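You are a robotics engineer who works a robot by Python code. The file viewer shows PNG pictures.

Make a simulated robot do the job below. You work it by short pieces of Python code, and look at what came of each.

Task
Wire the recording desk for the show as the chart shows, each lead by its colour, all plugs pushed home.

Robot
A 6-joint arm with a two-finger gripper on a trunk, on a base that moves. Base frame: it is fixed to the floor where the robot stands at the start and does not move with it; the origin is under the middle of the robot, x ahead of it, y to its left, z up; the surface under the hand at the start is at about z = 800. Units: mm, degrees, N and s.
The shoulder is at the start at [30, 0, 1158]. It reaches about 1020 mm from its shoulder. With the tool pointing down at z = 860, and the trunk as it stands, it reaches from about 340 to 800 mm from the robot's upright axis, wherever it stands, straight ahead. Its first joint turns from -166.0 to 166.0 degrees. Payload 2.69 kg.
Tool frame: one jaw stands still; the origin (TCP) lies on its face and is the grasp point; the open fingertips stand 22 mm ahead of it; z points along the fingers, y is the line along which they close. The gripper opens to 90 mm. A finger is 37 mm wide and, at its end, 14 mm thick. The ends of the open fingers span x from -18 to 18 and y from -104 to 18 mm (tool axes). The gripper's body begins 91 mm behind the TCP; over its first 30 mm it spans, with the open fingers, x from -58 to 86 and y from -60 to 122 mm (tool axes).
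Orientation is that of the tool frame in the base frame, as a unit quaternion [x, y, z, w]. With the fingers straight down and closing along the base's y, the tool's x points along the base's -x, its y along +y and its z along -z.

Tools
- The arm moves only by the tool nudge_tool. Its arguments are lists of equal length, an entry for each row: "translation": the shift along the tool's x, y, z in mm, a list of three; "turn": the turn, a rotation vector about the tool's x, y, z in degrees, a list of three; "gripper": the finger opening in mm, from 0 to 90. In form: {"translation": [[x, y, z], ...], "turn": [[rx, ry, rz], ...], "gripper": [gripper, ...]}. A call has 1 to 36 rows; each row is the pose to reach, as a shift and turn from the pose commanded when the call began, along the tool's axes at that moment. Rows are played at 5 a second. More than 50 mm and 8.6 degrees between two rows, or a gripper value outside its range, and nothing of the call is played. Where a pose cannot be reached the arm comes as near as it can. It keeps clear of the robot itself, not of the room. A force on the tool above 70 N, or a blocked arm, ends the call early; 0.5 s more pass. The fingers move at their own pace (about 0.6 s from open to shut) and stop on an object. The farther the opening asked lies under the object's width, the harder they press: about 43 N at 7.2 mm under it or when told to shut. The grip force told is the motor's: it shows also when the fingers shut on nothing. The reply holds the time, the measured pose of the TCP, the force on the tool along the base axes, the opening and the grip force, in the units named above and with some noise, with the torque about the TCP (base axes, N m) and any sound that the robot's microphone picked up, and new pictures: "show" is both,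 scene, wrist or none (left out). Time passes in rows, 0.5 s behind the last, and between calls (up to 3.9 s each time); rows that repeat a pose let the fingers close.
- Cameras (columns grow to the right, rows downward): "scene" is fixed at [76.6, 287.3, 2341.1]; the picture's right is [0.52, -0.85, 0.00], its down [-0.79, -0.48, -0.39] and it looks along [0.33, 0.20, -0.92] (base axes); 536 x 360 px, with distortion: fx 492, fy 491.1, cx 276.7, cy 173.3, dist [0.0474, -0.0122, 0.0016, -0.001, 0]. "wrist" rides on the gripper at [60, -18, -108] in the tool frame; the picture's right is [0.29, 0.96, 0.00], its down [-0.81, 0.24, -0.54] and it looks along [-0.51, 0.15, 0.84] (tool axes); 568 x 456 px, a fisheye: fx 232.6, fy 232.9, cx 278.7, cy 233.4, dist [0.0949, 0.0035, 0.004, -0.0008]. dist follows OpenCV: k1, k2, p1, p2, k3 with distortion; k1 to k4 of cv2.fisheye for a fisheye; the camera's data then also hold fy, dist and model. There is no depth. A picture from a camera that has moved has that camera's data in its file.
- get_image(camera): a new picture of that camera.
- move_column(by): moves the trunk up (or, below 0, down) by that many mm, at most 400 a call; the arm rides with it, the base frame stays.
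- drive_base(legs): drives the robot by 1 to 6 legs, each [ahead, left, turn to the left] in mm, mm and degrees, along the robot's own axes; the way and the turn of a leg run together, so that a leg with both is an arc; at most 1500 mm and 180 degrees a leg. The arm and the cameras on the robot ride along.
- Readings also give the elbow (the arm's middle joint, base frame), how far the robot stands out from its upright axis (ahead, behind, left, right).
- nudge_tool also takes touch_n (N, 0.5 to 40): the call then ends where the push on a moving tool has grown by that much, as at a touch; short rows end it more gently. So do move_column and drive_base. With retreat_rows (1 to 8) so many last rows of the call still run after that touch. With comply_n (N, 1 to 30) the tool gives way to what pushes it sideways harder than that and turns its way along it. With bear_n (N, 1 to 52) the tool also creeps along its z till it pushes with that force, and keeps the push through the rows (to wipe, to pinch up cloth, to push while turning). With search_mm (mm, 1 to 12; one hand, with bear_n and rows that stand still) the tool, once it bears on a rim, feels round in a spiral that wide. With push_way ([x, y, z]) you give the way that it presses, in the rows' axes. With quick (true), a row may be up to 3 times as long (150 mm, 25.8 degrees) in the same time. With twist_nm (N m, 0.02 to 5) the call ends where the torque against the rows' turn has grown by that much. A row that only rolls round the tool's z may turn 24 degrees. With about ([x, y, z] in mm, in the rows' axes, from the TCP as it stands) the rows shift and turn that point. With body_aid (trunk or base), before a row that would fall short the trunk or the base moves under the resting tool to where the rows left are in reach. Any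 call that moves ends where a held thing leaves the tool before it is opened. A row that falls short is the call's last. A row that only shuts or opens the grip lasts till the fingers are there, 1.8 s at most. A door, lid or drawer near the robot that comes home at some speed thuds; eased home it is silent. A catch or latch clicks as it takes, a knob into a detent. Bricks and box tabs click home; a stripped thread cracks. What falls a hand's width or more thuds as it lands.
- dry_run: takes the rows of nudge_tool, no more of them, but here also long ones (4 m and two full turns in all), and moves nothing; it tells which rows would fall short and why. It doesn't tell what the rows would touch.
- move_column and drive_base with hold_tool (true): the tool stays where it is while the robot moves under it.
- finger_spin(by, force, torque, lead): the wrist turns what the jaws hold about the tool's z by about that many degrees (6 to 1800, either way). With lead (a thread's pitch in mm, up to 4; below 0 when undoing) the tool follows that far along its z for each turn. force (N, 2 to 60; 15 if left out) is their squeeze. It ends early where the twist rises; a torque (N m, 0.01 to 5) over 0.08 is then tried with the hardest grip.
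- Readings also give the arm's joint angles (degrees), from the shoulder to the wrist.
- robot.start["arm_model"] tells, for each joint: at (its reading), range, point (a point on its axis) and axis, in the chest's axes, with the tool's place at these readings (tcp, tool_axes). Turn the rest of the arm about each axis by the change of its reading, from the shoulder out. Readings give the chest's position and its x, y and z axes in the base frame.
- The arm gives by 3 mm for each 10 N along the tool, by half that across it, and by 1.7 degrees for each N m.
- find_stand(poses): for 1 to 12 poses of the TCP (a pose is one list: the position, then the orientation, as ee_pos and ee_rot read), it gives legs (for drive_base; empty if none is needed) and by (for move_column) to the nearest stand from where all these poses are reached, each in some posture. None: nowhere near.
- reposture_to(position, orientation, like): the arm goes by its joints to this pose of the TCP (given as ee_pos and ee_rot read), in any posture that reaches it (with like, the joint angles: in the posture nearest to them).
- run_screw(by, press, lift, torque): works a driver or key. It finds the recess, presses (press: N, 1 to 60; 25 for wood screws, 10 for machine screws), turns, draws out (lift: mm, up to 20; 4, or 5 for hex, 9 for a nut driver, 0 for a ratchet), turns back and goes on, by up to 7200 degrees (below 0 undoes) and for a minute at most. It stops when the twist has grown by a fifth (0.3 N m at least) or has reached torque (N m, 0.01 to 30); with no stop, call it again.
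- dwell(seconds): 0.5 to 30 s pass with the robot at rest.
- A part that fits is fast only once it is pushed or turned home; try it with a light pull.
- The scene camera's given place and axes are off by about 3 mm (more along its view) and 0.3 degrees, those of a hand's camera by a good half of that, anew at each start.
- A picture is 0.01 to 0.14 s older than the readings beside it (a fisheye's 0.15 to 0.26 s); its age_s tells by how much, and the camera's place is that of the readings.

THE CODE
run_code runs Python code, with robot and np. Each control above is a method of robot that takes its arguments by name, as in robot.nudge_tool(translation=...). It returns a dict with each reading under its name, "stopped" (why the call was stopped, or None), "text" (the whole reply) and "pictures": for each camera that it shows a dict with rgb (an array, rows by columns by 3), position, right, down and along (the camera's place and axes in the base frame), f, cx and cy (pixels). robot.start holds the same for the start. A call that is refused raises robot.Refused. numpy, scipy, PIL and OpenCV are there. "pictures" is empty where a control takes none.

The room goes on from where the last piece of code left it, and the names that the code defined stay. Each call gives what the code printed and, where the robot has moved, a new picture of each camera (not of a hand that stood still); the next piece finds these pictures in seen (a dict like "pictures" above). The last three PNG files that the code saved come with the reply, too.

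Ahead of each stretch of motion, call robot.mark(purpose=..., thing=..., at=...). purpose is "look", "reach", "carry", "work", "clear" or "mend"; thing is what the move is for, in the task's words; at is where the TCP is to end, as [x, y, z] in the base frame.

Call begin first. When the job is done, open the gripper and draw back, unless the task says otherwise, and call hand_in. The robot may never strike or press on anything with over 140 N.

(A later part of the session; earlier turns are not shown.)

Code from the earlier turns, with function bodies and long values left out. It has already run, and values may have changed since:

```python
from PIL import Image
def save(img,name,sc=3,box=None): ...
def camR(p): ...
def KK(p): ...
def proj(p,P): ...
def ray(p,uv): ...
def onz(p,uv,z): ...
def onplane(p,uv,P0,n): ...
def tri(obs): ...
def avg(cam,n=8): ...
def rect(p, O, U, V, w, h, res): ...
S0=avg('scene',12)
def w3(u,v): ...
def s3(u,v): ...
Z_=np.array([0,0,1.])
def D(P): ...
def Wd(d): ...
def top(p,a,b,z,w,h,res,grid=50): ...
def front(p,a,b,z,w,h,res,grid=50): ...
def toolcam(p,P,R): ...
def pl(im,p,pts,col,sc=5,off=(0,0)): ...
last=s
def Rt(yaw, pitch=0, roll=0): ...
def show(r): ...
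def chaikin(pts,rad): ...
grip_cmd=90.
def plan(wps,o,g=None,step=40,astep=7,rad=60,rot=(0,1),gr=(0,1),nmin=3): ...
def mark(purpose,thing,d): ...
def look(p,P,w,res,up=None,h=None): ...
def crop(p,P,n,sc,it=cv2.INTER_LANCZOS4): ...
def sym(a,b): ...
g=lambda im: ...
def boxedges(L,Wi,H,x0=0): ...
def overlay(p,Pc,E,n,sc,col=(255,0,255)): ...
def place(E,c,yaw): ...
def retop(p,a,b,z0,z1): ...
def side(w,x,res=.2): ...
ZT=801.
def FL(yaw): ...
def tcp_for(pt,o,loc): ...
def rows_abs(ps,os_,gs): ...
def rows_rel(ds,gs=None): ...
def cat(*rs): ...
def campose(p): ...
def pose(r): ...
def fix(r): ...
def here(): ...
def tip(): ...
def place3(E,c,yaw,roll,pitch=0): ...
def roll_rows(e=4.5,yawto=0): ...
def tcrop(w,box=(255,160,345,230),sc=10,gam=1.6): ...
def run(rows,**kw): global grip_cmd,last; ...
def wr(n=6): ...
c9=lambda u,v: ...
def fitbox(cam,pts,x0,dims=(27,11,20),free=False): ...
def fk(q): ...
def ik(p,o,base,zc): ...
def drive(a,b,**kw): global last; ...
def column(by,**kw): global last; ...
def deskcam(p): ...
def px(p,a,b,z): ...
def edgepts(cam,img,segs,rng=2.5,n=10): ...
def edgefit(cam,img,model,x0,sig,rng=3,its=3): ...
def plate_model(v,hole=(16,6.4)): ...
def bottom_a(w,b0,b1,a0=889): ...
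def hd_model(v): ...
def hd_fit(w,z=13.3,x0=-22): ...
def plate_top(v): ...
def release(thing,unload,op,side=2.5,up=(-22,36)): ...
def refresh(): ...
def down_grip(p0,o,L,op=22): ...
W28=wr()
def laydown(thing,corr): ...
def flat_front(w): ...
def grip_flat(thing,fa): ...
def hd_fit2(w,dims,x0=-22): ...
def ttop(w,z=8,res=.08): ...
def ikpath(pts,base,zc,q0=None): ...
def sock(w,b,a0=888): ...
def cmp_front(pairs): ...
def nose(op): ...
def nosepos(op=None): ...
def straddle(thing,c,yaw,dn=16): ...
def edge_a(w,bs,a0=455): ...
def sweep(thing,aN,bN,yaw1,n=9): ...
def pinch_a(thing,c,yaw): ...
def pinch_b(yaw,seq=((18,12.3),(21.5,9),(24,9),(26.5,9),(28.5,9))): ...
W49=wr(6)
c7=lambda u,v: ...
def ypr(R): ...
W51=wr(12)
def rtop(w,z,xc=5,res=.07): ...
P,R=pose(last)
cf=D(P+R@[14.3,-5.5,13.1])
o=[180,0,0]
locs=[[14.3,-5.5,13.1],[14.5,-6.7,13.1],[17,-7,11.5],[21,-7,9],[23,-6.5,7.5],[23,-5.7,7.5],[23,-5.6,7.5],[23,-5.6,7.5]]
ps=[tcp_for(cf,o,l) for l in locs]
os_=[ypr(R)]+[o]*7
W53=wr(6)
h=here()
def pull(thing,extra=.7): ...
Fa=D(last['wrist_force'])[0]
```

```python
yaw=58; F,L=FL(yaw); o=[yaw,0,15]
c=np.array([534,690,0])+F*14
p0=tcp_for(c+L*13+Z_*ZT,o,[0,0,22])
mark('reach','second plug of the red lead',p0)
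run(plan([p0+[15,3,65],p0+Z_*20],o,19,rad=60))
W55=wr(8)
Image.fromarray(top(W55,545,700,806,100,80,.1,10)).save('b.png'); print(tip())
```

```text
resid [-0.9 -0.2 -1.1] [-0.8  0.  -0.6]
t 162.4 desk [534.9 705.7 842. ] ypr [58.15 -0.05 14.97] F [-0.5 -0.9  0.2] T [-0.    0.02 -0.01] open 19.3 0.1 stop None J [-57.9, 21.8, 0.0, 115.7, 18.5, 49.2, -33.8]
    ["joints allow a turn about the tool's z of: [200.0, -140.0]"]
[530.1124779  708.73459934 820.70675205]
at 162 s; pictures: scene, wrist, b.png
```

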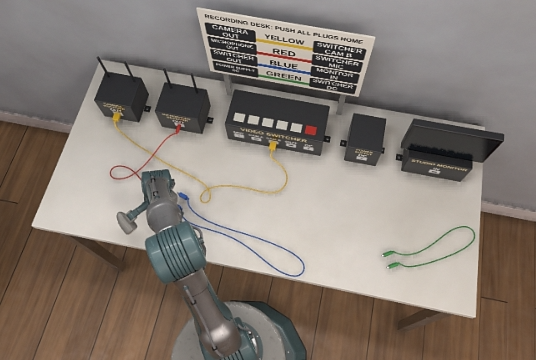

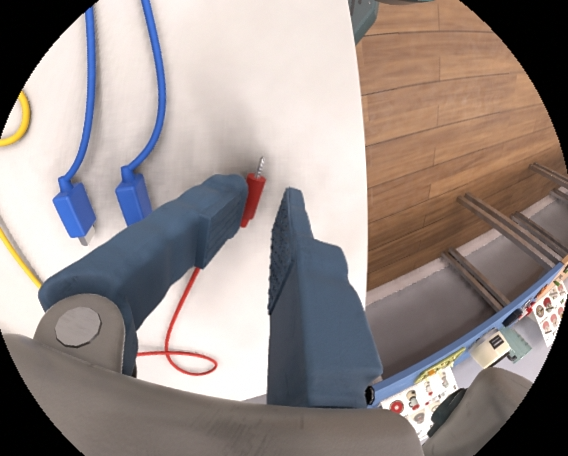

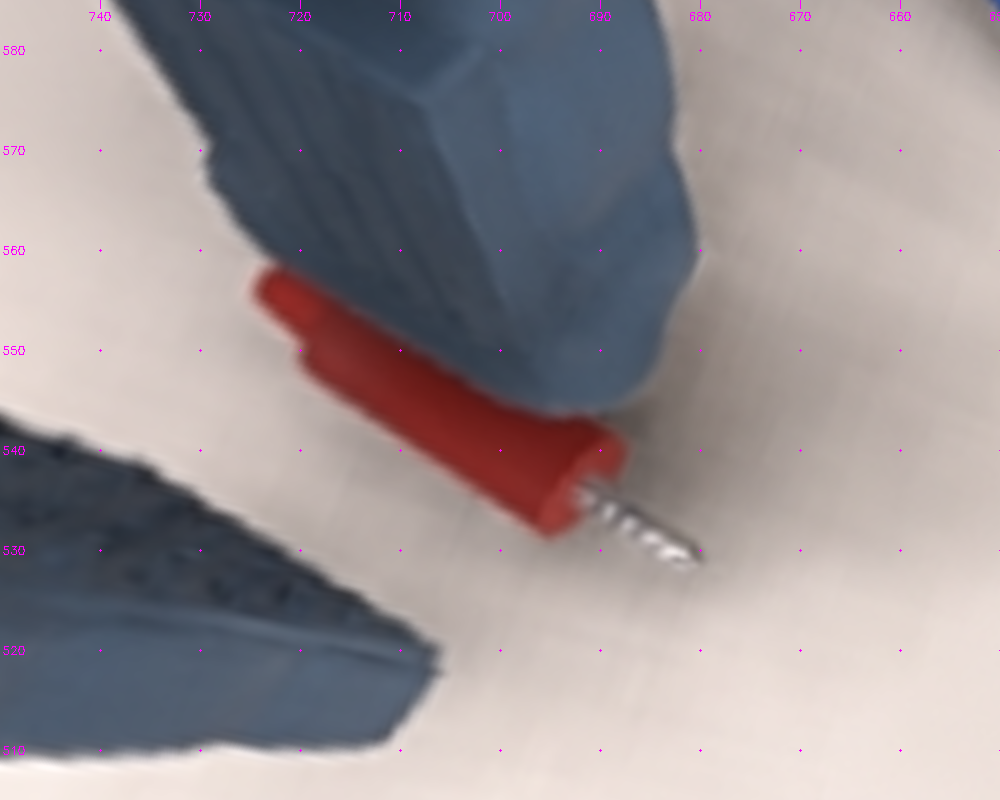

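```python
def pinch_a(thing,c,yaw,r=5.5,op=12.3):
    F,L=FL(yaw); C=np.array([c[0],c[1],ZT]); dl=r/np.tan(np.radians(30.7))+.7; T=C+L*dl
    o=[yaw,0,15]; z0=tip()[2]-ZT
    pts=[C+L*(r+7)+Z_*z for z in(z0-3,z0*.6,z0*.38,4.5)]+[T+L*1.2+Z_*3.3,T+Z_*2.5]+[T+Z_*z for z in np.arange(1.8,-4.5,-.7)]
    ps=[tcp_for(p,o,[0,0,22]) for p in pts]
    mark('reach',thing,tcp_for(T+Z_*.7,[yaw,0,28],[0,0,22]))
    run(rows_abs(ps,[o]*len(ps),[grip_cmd]*3+[(grip_cmd+op)/2]+[op]*(len(ps)-4)),touch_n=2.5); print('nose',nosepos(),'tip',tip())
pinch_a('second plug of the red lead',np.array([536,691.3,0])+F*22,yaw)
W56=wr(6)
if tip()[2]<ZT+1.5:
    pinch_b(yaw)
W57=wr(6)
Image.fromarray(np.hstack([tcrop(w,(210,140,330,270),7,.8) for w in(W56,W57)])).save('b.png')
```

```text
t 166.1 desk [544.2 713.  821.6] ypr [57.69  0.03 14.99] F [0.4 0.2 0.8] T [ 0.    0.   -0.02] open 11.7 0.0 stop stopped in row 15: the force on the tool changed by as much as was asked; the commanded pose now lies on the row's line, as far along as the tool got J [-57.8, 25.1, 0.0, 114.2, 19.2, 47.6, -34.2]
    ["joints allow a turn about the tool's z of: [200.0, -130.0]", "stopped in row 15: the force on the tool changed by as much as was asked; the commanded pose now lies on the row's line, as far along as the tool got"]
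nose [558.76217843 703.74781173 809.8282909 ] tip [539.38695598 715.99041732 800.36872036]
  resid [ 0.4 -0.6  1. ] [-0.2 -1.8  0.8]
t 167.5 desk [548.3 710.  820.7] ypr [58.15 -0.07 28.68] F [-1.7  0.2  3.7] T [-0.07 -0.03  0.03] open 8.2 0.6 stop None J [-51.6, 29.6, 0.0, 110.6, 30.6, 57.7, -47.8]
    ["joints allow a turn about the tool's z of: [220.0, -120.0]"]
nose [557.90583057 704.07041642 807.83025568] tip [539.37822658 715.60328539 801.40875036]
at 167 s; pictures: scene, wrist, b.png
```

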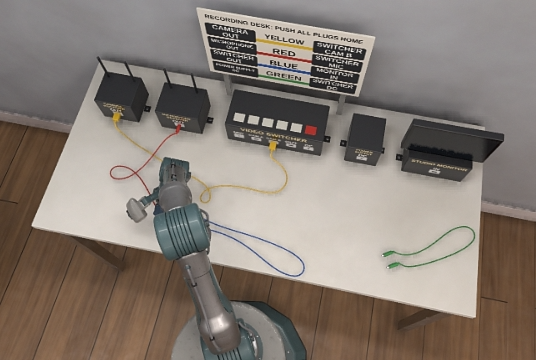

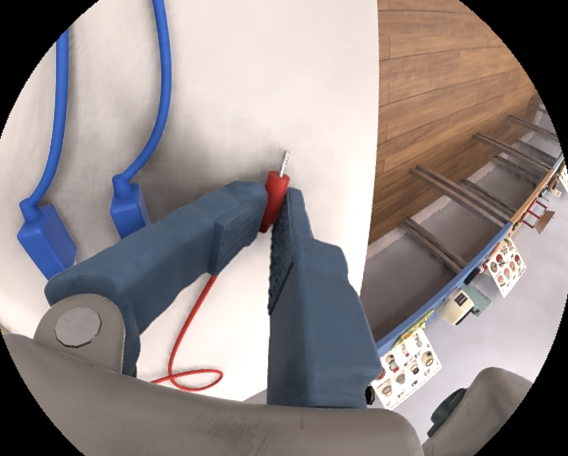

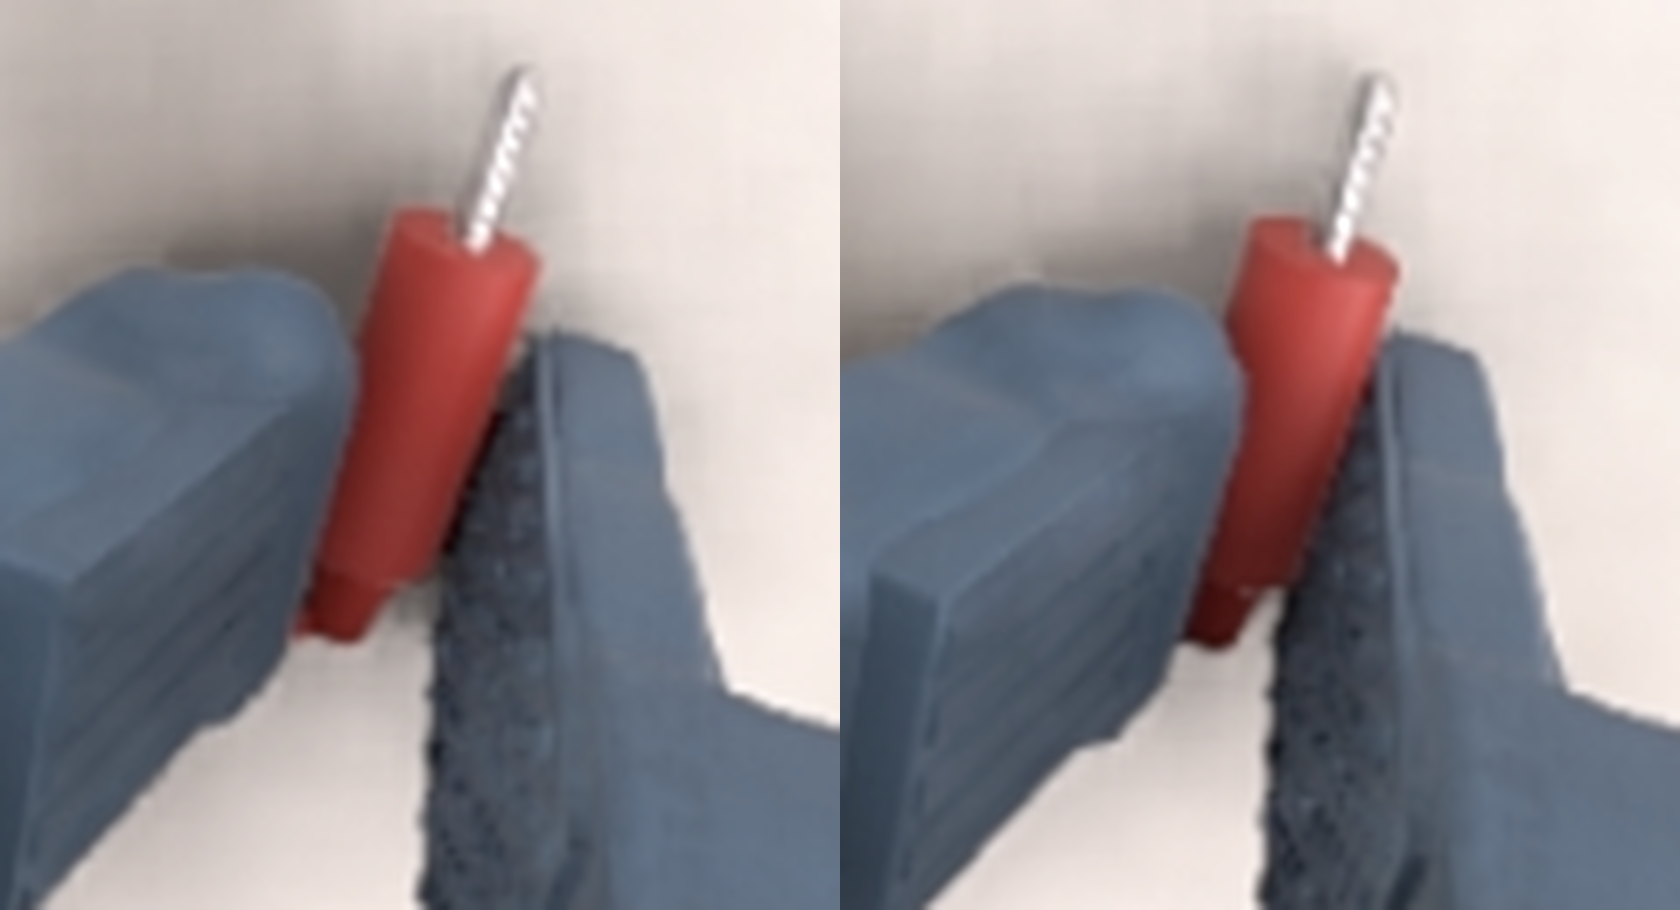

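```python
run(rows_rel([[0,0,0]]*2,1.5))
W58=wr(6)
assert last['opening']>5.5
mark('carry','second red plug to switcher MIC',[785,518,860])
h=here()
run(plan([h+[4,-2,30],h+[40,-35,55]],[70,0,20],1.5,step=20,rad=15))
W59=wr(6)
Image.fromarray(np.hstack([rtop(w,13.1,10) for w in(W49,W57,W58,W59)])).save('a.png')
```

```text
resid [-0.3 -1.2 -0.7] [-0.1 -0.5 -0.5]
t 168.2 desk [548.3 709.7 820.5] ypr [58.25 -0.1  28.67] F [ 1.5 -0.9  0.9] T [-0.06 -0.02  0.01] open 6.8 42.6 stop None J [-51.7, 29.7, 0.0, 110.6, 30.4, 57.4, -47.7]
    ['mean force: [0.1, -0.49, 2.36]', "joints allow a turn about the tool's z of: [220.0, -120.0]"]
  resid [ 0.2 -0.5 -0.3] [-0.7 -0.5 -1.9]
t 170.3 desk [588.2 674.5 875.1] ypr [69.98  0.09 19.81] F [ 0.9 -0.   0.8] T [ 0.02 -0.02 -0.02] open 6.8 43.2 stop None J [-50.5, 25.0, 0.0, 105.0, 16.5, 63.8, -49.1]
    ["joints allow a turn about the tool's z of: [220.0, -120.0]"]
at 170 s; pictures: scene, wrist, a.png
```

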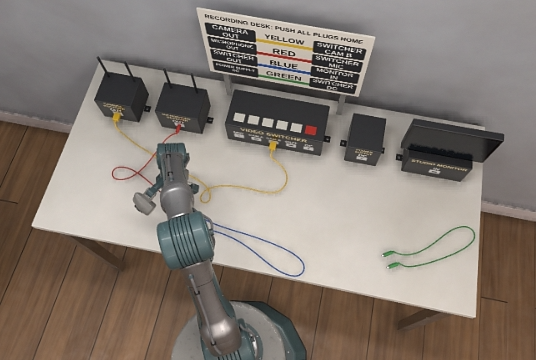

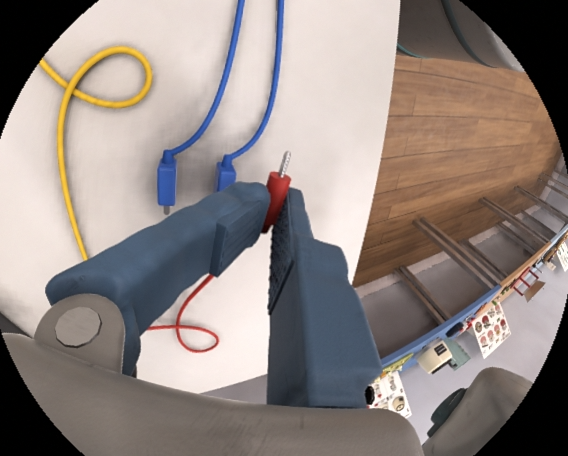

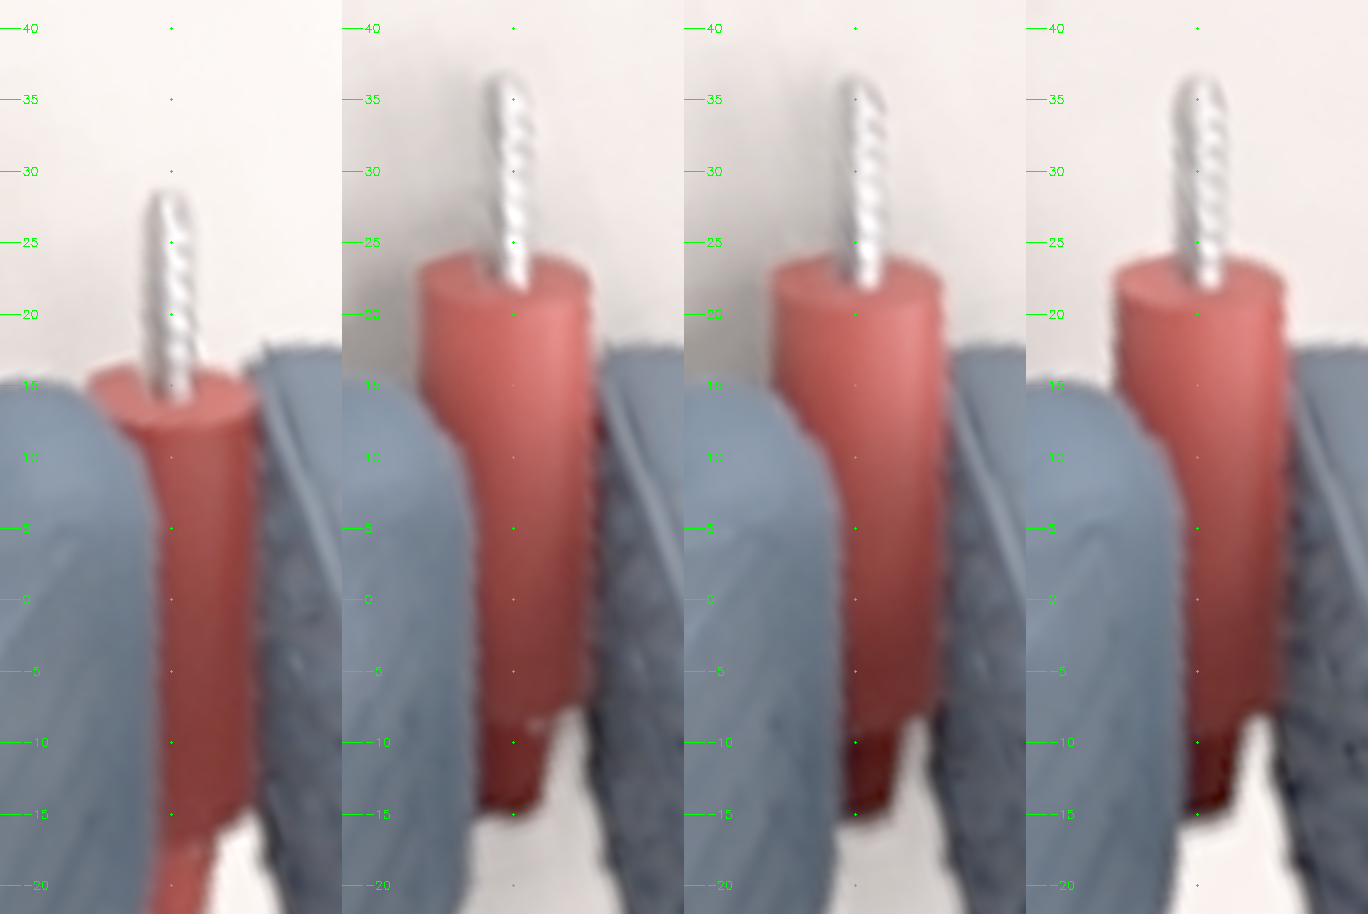

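```python
run(plan([[660,685,950],[750,630,925],[786,520,859]],[180,0,0],1.5,step=30,rad=60))
W60=wr(12)
print(edgefit(deskcam(W60),W60['rgb'],plate_model,[885.5,526,846,34.6,22.5],[9,9,9,.001,.001],5))
print(edgefit(deskcam(W51),W51['rgb'],plate_model,[885,737.8,846,34.6,22.5],[9,9,9,.001,.001],5))
Image.fromarray(front(W60,885.5,526,835,100,90,.125,10)).save('b.png')
Image.fromarray(np.hstack([rtop(w,13.1,10) for w in(W59,W60)])).save('a.png')
```

```text
resid [-1.2  0.9 -0.3] [-1.4 -0.3 -1. ]
t 174.5 desk [785.5 520.1 858.8] ypr [179.87  -0.05  -0.01] F [ 0.3 -0.  -0.2] T [-0.03  0.02 -0.02] open 6.8 42.9 stop None J [-33.5, 33.2, 0.0, 91.3, 0.0, 55.3, -166.7]
    ["joints allow a turn about the tool's z of: [340.0, 0.0]"]
(array([886.0566975 , 527.20870091, 845.56549894,  34.5999991 ,  22.50000136]), np.float64(0.18392725386480677))
(array([885.0613964 , 737.83568205, 846.38802075,  34.59999914,  22.50000134]), np.float64(0.07873399557323837))
at 175 s; pictures: scene, wrist, b.png, a.png
```

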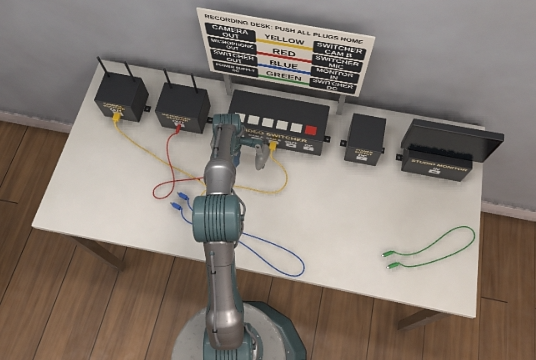

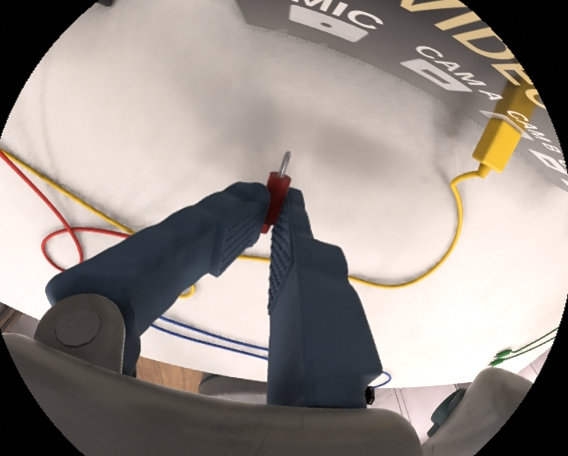

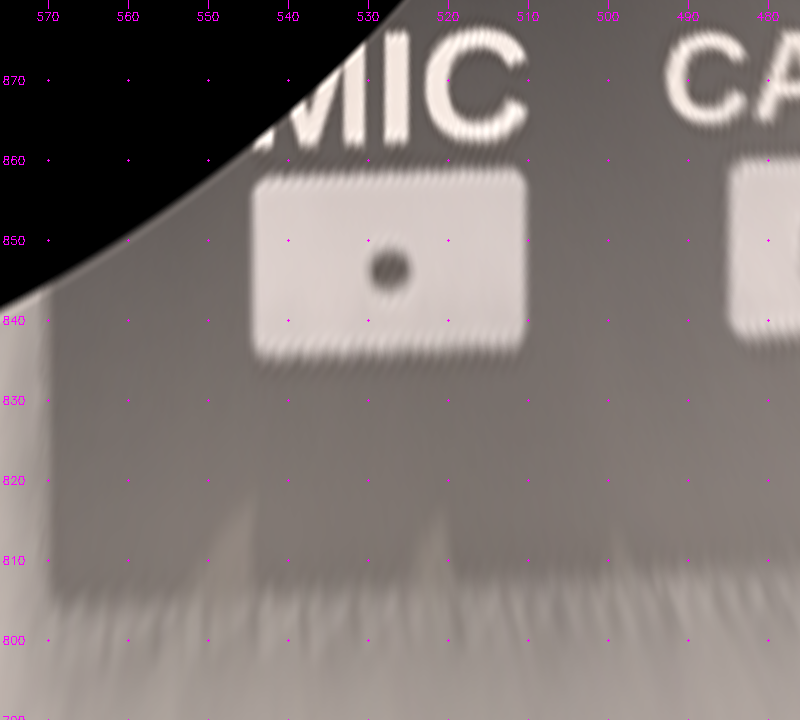

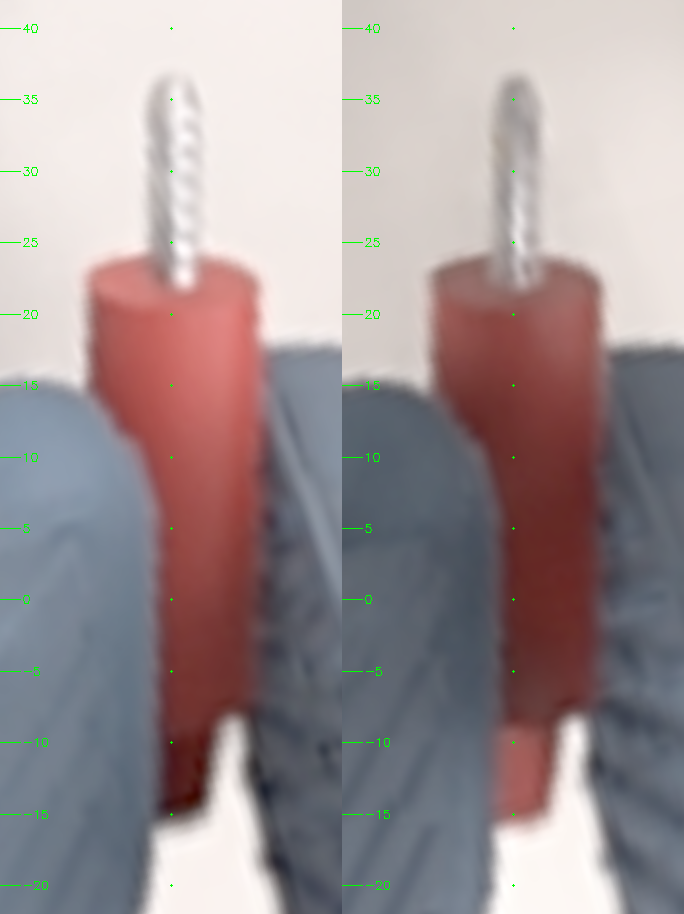

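```python
o=[180.2,0,0]; loc=[36.7,-5.3,13.1]
tgt=tcp_for([885.3-4,527.2,845.6],o,loc)
mark('carry','second red plug to switcher MIC',tgt)
run(plan([tgt],o,1.5,step=18)); h=here()
mark('work','push the red plug home in switcher MIC',h+[18,0,0])
run(rows_rel([[x,0,0] for x in np.arange(1,12.6,1.15)]),touch_n=7); print('advance',here()-h)
```

```text
resid [ 1.1 -0.5 -0.6] [ 1.  -1.5 -2.2]
t 176.3 desk [845.  521.4 858.2] ypr [180.23  -0.13   0.02] F [-0.6 -0.6 -0.1] T [-0.01 -0.02 -0.03] open 6.8 42.8 stop None J [-32.4, 41.0, 0.0, 77.2, 0.0, 61.7, -168.2]
    ["joints allow a turn about the tool's z of: [340.0, 0.0]"]
t 179.2 desk [855.1 521.9 858.7] ypr [180.25  -0.11  -0.01] F [-0.5 -0.5  2.4] T [ 0.01 -0.01  0.  ] open 6.8 43.3 stop stopped in row 11: the force on the tool changed by as much as was asked; the commanded pose now lies on the row's line, as far along as the tool got J [-32.3, 42.5, 0.0, 74.5, -0.1, 62.8, -168.2]
    ["joints allow a turn about the tool's z of: [340.0, 0.0]", "stopped in row 11: the force on the tool changed by as much as was asked; the commanded pose now lies on the row's line, as far along as the tool got"]
advance [10.11572131  0.47610574  0.44715975]
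at 179 s; pictures: scene, wrist
```

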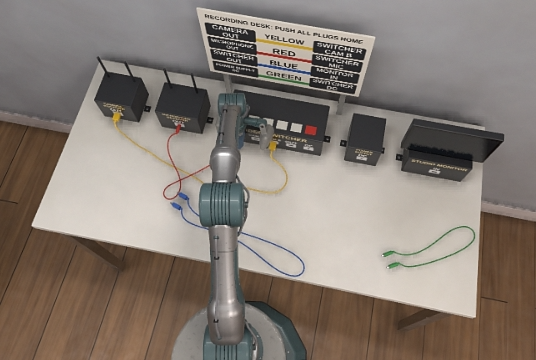

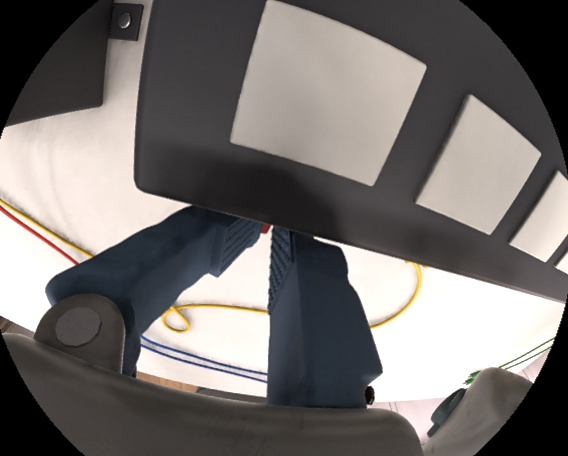

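```python
h=here()
run(rows_rel([[x,0,.6] for x in np.arange(1.1,13.3,1.1)]),touch_n=20); print('advance',here()-h)
```

```text
t 182.3 desk [860.5 521.9 858. ] ypr [180.29  -0.64   0.01] F [-3.6 -0.2  2.5] T [ 0.03 -0.   -0.04] open 6.8 43.3 stop stopped in row 12: the force on the tool changed by as much as was asked; the commanded pose now lies on the row's line, as far along as the tool got J [-32.2, 43.7, 0.0, 72.3, 0.1, 64.5, -168.6]
    ["joints allow a turn about the tool's z of: [340.0, 0.0]", 'heard: snap', "stopped in row 12: the force on the tool changed by as much as was asked; the commanded pose now lies on the row's line, as far along as the tool got"]
advance [ 5.42196784 -0.01221449 -0.61327343]
at 182 s; pictures: scene, wrist
```

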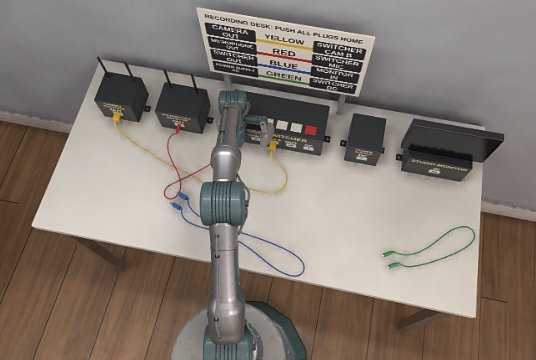

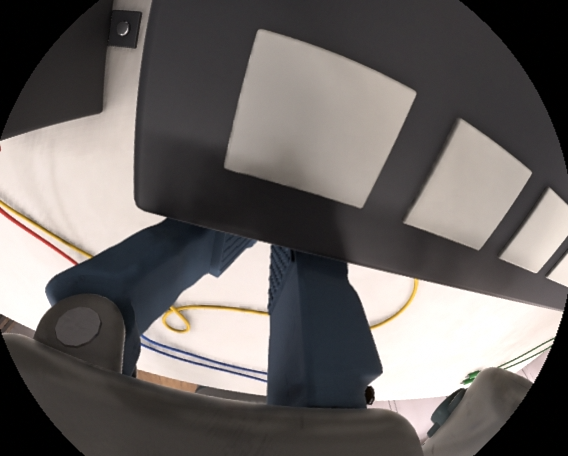

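```python
pull('check the red plug with a light pull',.6)
Fa=D(last['wrist_force'])[0]
if Fa>1.5:
    release('red plug in switcher MIC',[Fa/5,0,.3],19,side=-2.5,up=(-20,34))
    mark('clear','red plug in switcher MIC',[790,535,890])
    run(plan([[790,535,890]],[165,10,0],24,step=25))
    W61=wr(8)
    Image.fromarray(g(top(W61,865,527,845.5,70,70,.1,10))).save('a.png')
    S=avg('scene',8); Image.fromarray(np.hstack([top(w,700,680,806,260,260,.35,20) for w in(S0,S)])).save('b.png')
```

```text
resid [ 1.4  1.3 -0.8] [ 2.2 -0.2  0.6]
t 183.2 desk [859.2 522.1 858. ] ypr [180.25  -0.53  -0.01] F [ 2.8  1.4 -0.5] T [-0.03  0.01 -0.02] open 6.8 42.9 stop None J [-32.2, 43.2, 0.0, 73.0, 0.1, 63.8, -168.5]
    ["joints allow a turn about the tool's z of: [340.0, 0.0]"]
  resid [-0.2 -2.1 -0.5] [ 1.3 -2.6 -0.4]
t 185.3 desk [840.  518.8 892.1] ypr [180.21  -0.33  -0.02] F [-0.2  0.1  0.1] T [-0.01 -0.01  0.03] open 18.5 0.1 stop None J [-32.2, 38.4, 0.0, 76.5, 0.0, 65.0, -168.4]
    ["joints allow a turn about the tool's z of: [340.0, 0.0]"]
  resid [-1.6  0.9 -0.4] [-0.9 -0.5 -1.2]
t 186.8 desk [789.6 535.1 889.7] ypr [165.16  10.2    0.01] F [ 0.7 -0.7  0.3] T [0.04 0.02 0.03] open 22.9 0.0 stop None J [-37.0, 27.7, 0.0, 96.1, -7.2, 47.3, -144.2]
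    ["joints allow a turn about the tool's z of: [310.0, -20.0]"]
at 187 s; pictures: scene, wrist, a.png, b.png
```

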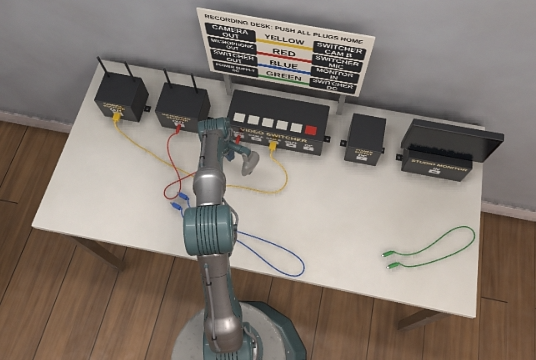

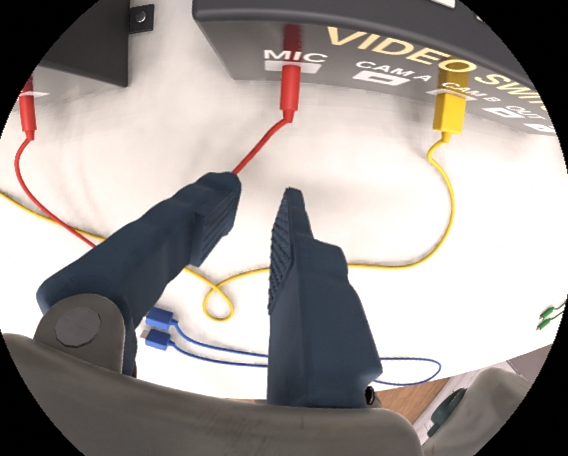

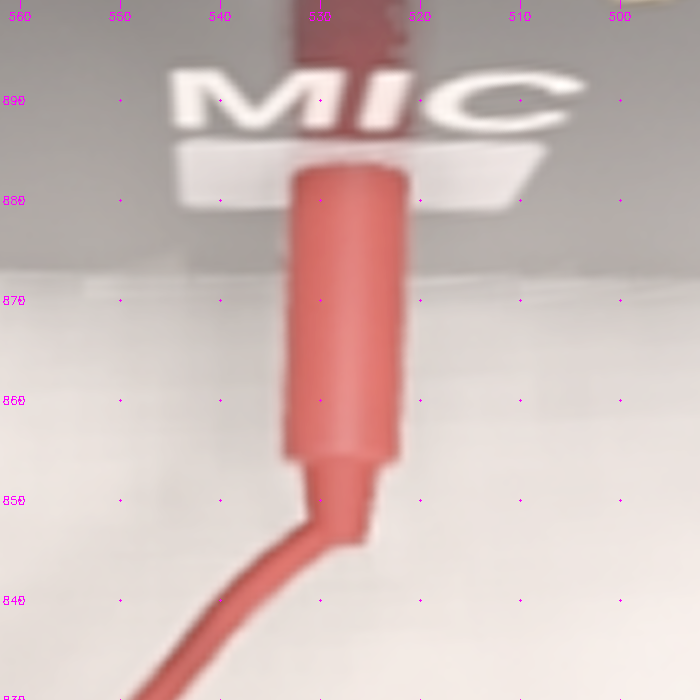

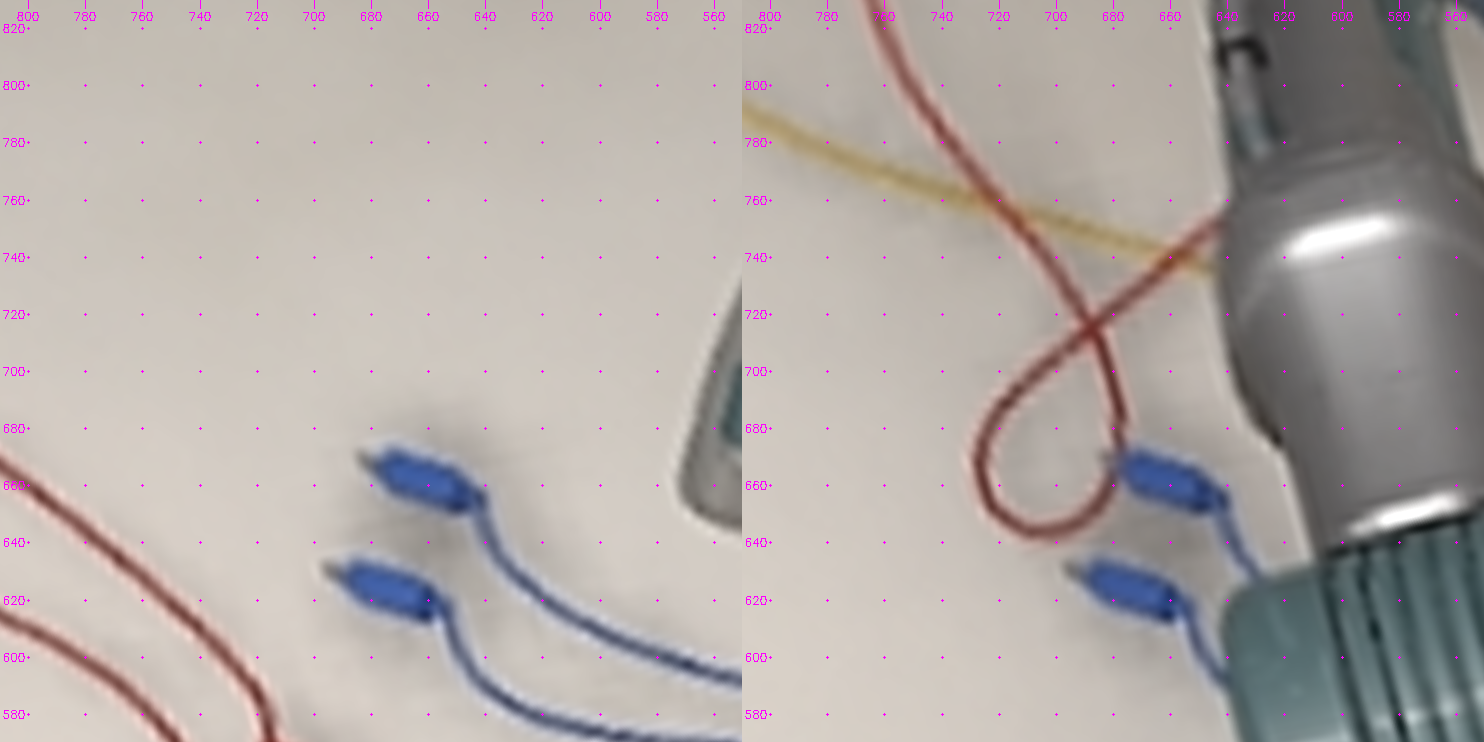

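```python
Image.fromarray(top(W59,635,665,821,120,100,.15,10)).save('a.png')
yaw=72; F,L=FL(yaw); o=[yaw,0,5]
p0=tcp_for(np.array([654,677,ZT])-F*18+L*9.5,o,[0,0,22])
mark('reach','far plug of the blue lead',p0)
run(plan([p0+[15,-15,75],p0+Z_*32],o,28,rad=50))
W62=wr(8)
Image.fromarray(top(W62,645,670,821,120,100,.125,10)).save('b.png'); print(tip())
```

```text
resid [1.1 1.7 0.9] [ 0.6 -0.1 -0.4]
t 190.5 desk [641.5 662.5 855. ] ypr [72.04  0.07  5.08] F [-0.4  0.5 -0.2] T [ 0.02 -0.01  0.01] open 28.6 0.0 stop None J [-51.4, 25.9, 0.0, 104.8, 4.6, 52.6, -43.9]
    ["joints allow a turn about the tool's z of: [210.0, -120.0]"]
[639.67477216 663.07770849 833.08104317]
at 191 s; pictures: scene, wrist, a.png, b.png
```

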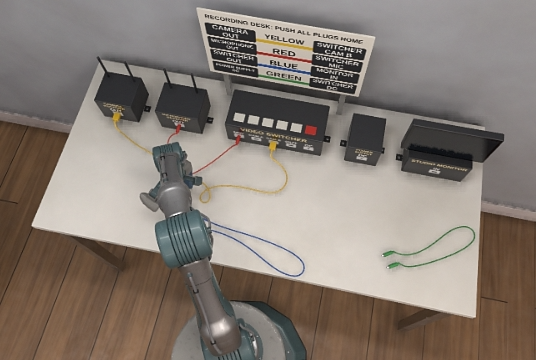

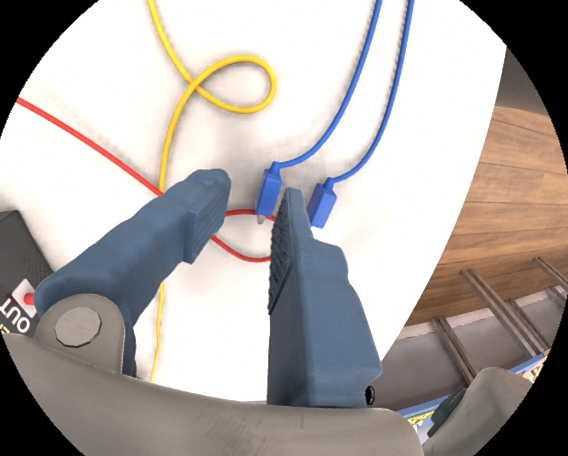

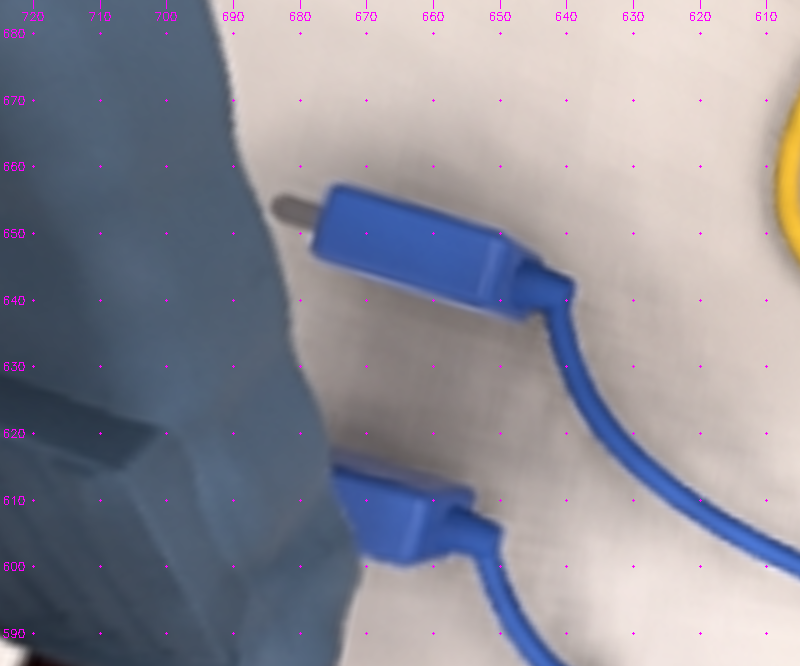

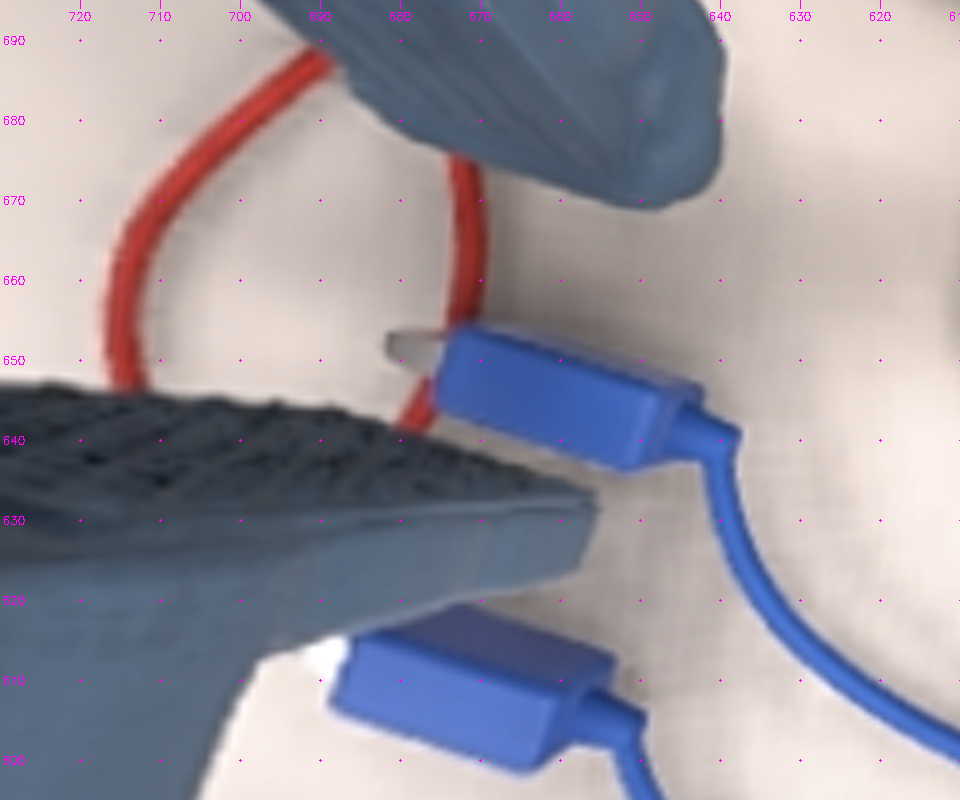

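```python
yaw=72.3; F,L=FL(yaw); o=[yaw,0,5]
c=np.array([636,650.3,ZT+1])+F*13+L*2.5; p0=tcp_for(c,o,[0,0,22])
down_grip(p0,o,L)
W63=wr()
Image.fromarray(np.hstack([tcrop(w,(190,140,350,280),6,.6) for w in(W28,W63)])).save('b.png')
for b_ in[(182,190),(182,230)]: print(ik([866,-128,858],[0,0,2],b_,960),ik([610,680,823],[72,0,5],b_,960),ik([590,-25,823],[118,0,0],b_,960),ik([590,-25,823],[118,0,29],b_,960))
```

```text
t 193.9 desk [639.5 663.2 822.3] ypr [72.16 -0.06  4.94] F [0.1 0.3 2.1] T [-0.07  0.05 -0.01] open 21.7 0.0 stop stopped in row 13: the force on the tool changed by as much as was asked; the commanded pose now lies on the row's line, as far along as the tool got J [-51.5, 28.5, 0.0, 106.6, 5.1, 48.1, -44.7]
    ["joints allow a turn about the tool's z of: [210.0, -120.0]", "stopped in row 13: the force on the tool changed by as much as was asked; the commanded pose now lies on the row's line, as far along as the tool got"]
[637.71840942 663.79555702 800.37777623]
  resid [0.1 0.2 0.9] [0.  0.1 0. ]
t 195.3 desk [639.5 663.2 823.7] ypr [72.16 -0.14  4.89] F [-0.7 -0.6  0.6] T [-0.    0.02  0.01] open 10.9 42.6 stop None J [-51.6, 28.2, 0.0, 106.9, 4.9, 47.8, -44.4]
    ['mean force: [0.45, -0.66, 0.36]', "joints allow a turn about the tool's z of: [210.0, -120.0]"]
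(array([  5.,  56.,  49.,   2.,  76., -26.]), np.float64(0.0)) (array([-70.,  45.,  77.,   5.,  60., -25.]), np.float64(0.0)) (array([   8.,   19.,  123.,   -0.,   38., -146.]), np.float64(0.0)) (array([  -3.,   30.,  110.,  -23.,   63., -120.]), np.float64(0.0))
(array([  8.,  61.,  40.,   2.,  80., -29.]), np.float64(0.0)) (array([-67.,  41.,  85.,   5.,  57., -28.]), np.float64(0.0)) (array([  12.,   21.,  119.,   -0.,   40., -150.]), np.float64(0.0)) (array([   1.,   31.,  108.,  -24.,   63., -124.]), np.float64(0.0))
at 195 s; pictures: scene, wrist, b.png
```

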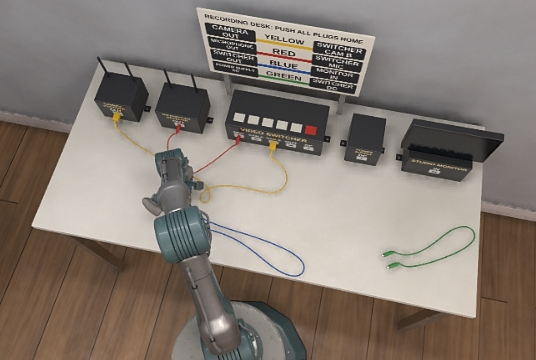

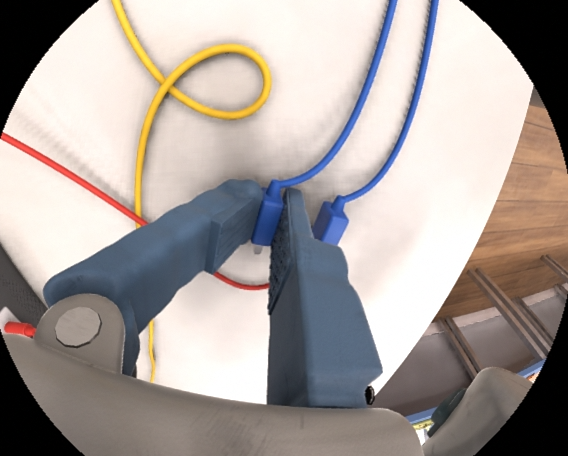

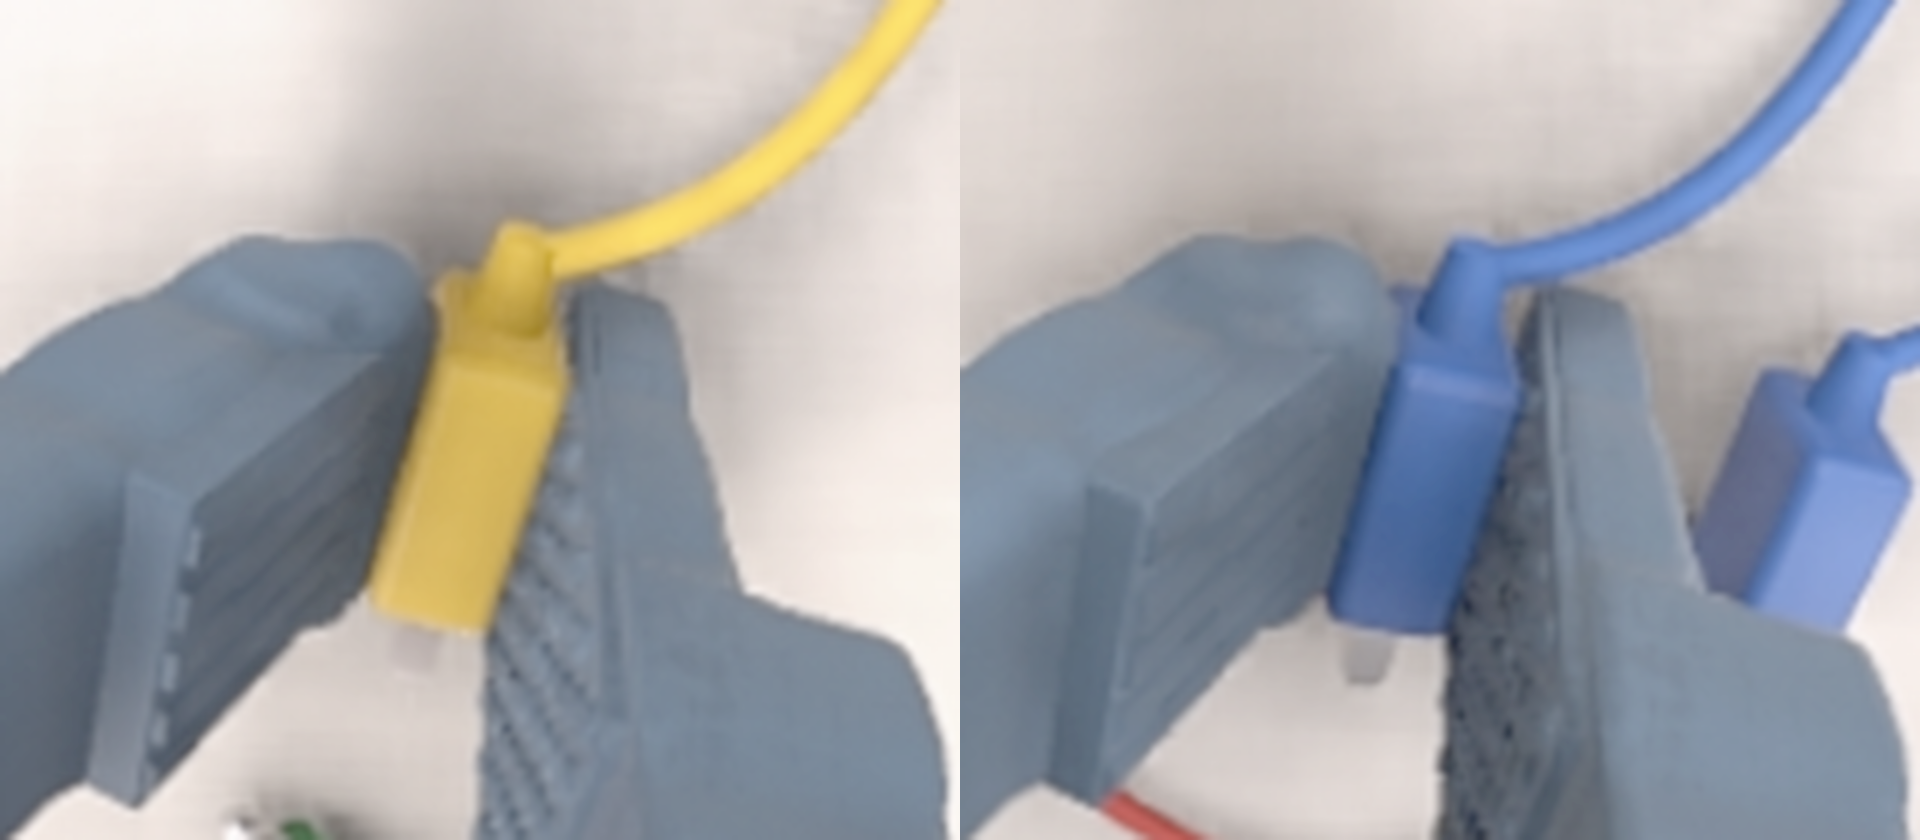

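```python
print(here(), grip_cmd)
```

```text
[639.53778073 663.24304045 823.65640926] 0.0
at 195 s; pictures: none, as the robot has not moved
```

```python
S=avg('scene',6); W=wr(4)
save(top(S,750,250,805,1300,700,1.0,100),'a.png',1)
save(W['rgb'],'b.png',2)
save(S['rgb'],'c.png',2)
print(last['text'])
```

```text
time: 195.3
ee_pos: [374.1, 842.0, 823.5]
ee_rot: [0.72, -0.693, -0.029, 0.028]
wrist_force: [-0.5, -0.8, 0.6]
mean force: [0.45, -0.66, 0.36]
ft_torque: [-0.01, 0.02, 0.01]
opening: 10.9
grip_force: 42.6
joint angles: [-51.6, 28.2, 0.0, 106.9, 4.9, 47.8, -44.4]
elbow: [206.5, 611.2, 1300.0]
joints allow a turn about the tool's z of: [210.0, -120.0]
trunk travel left (down, up): [-30.0, 510.0]
robot x, y, heading: [37.3, 437.0, -0.3]
stands out: [416.0, 270.0, 475.0, 270.0]
chest position: [38.5, 436.3, 960.0]
chest axes: [[1.0, -0.0069, -0.002], [0.0069, 1.0, -0.002], [0.002, 0.002, 1.0]]
at 195 s; pictures: a.png, b.png, c.png
```

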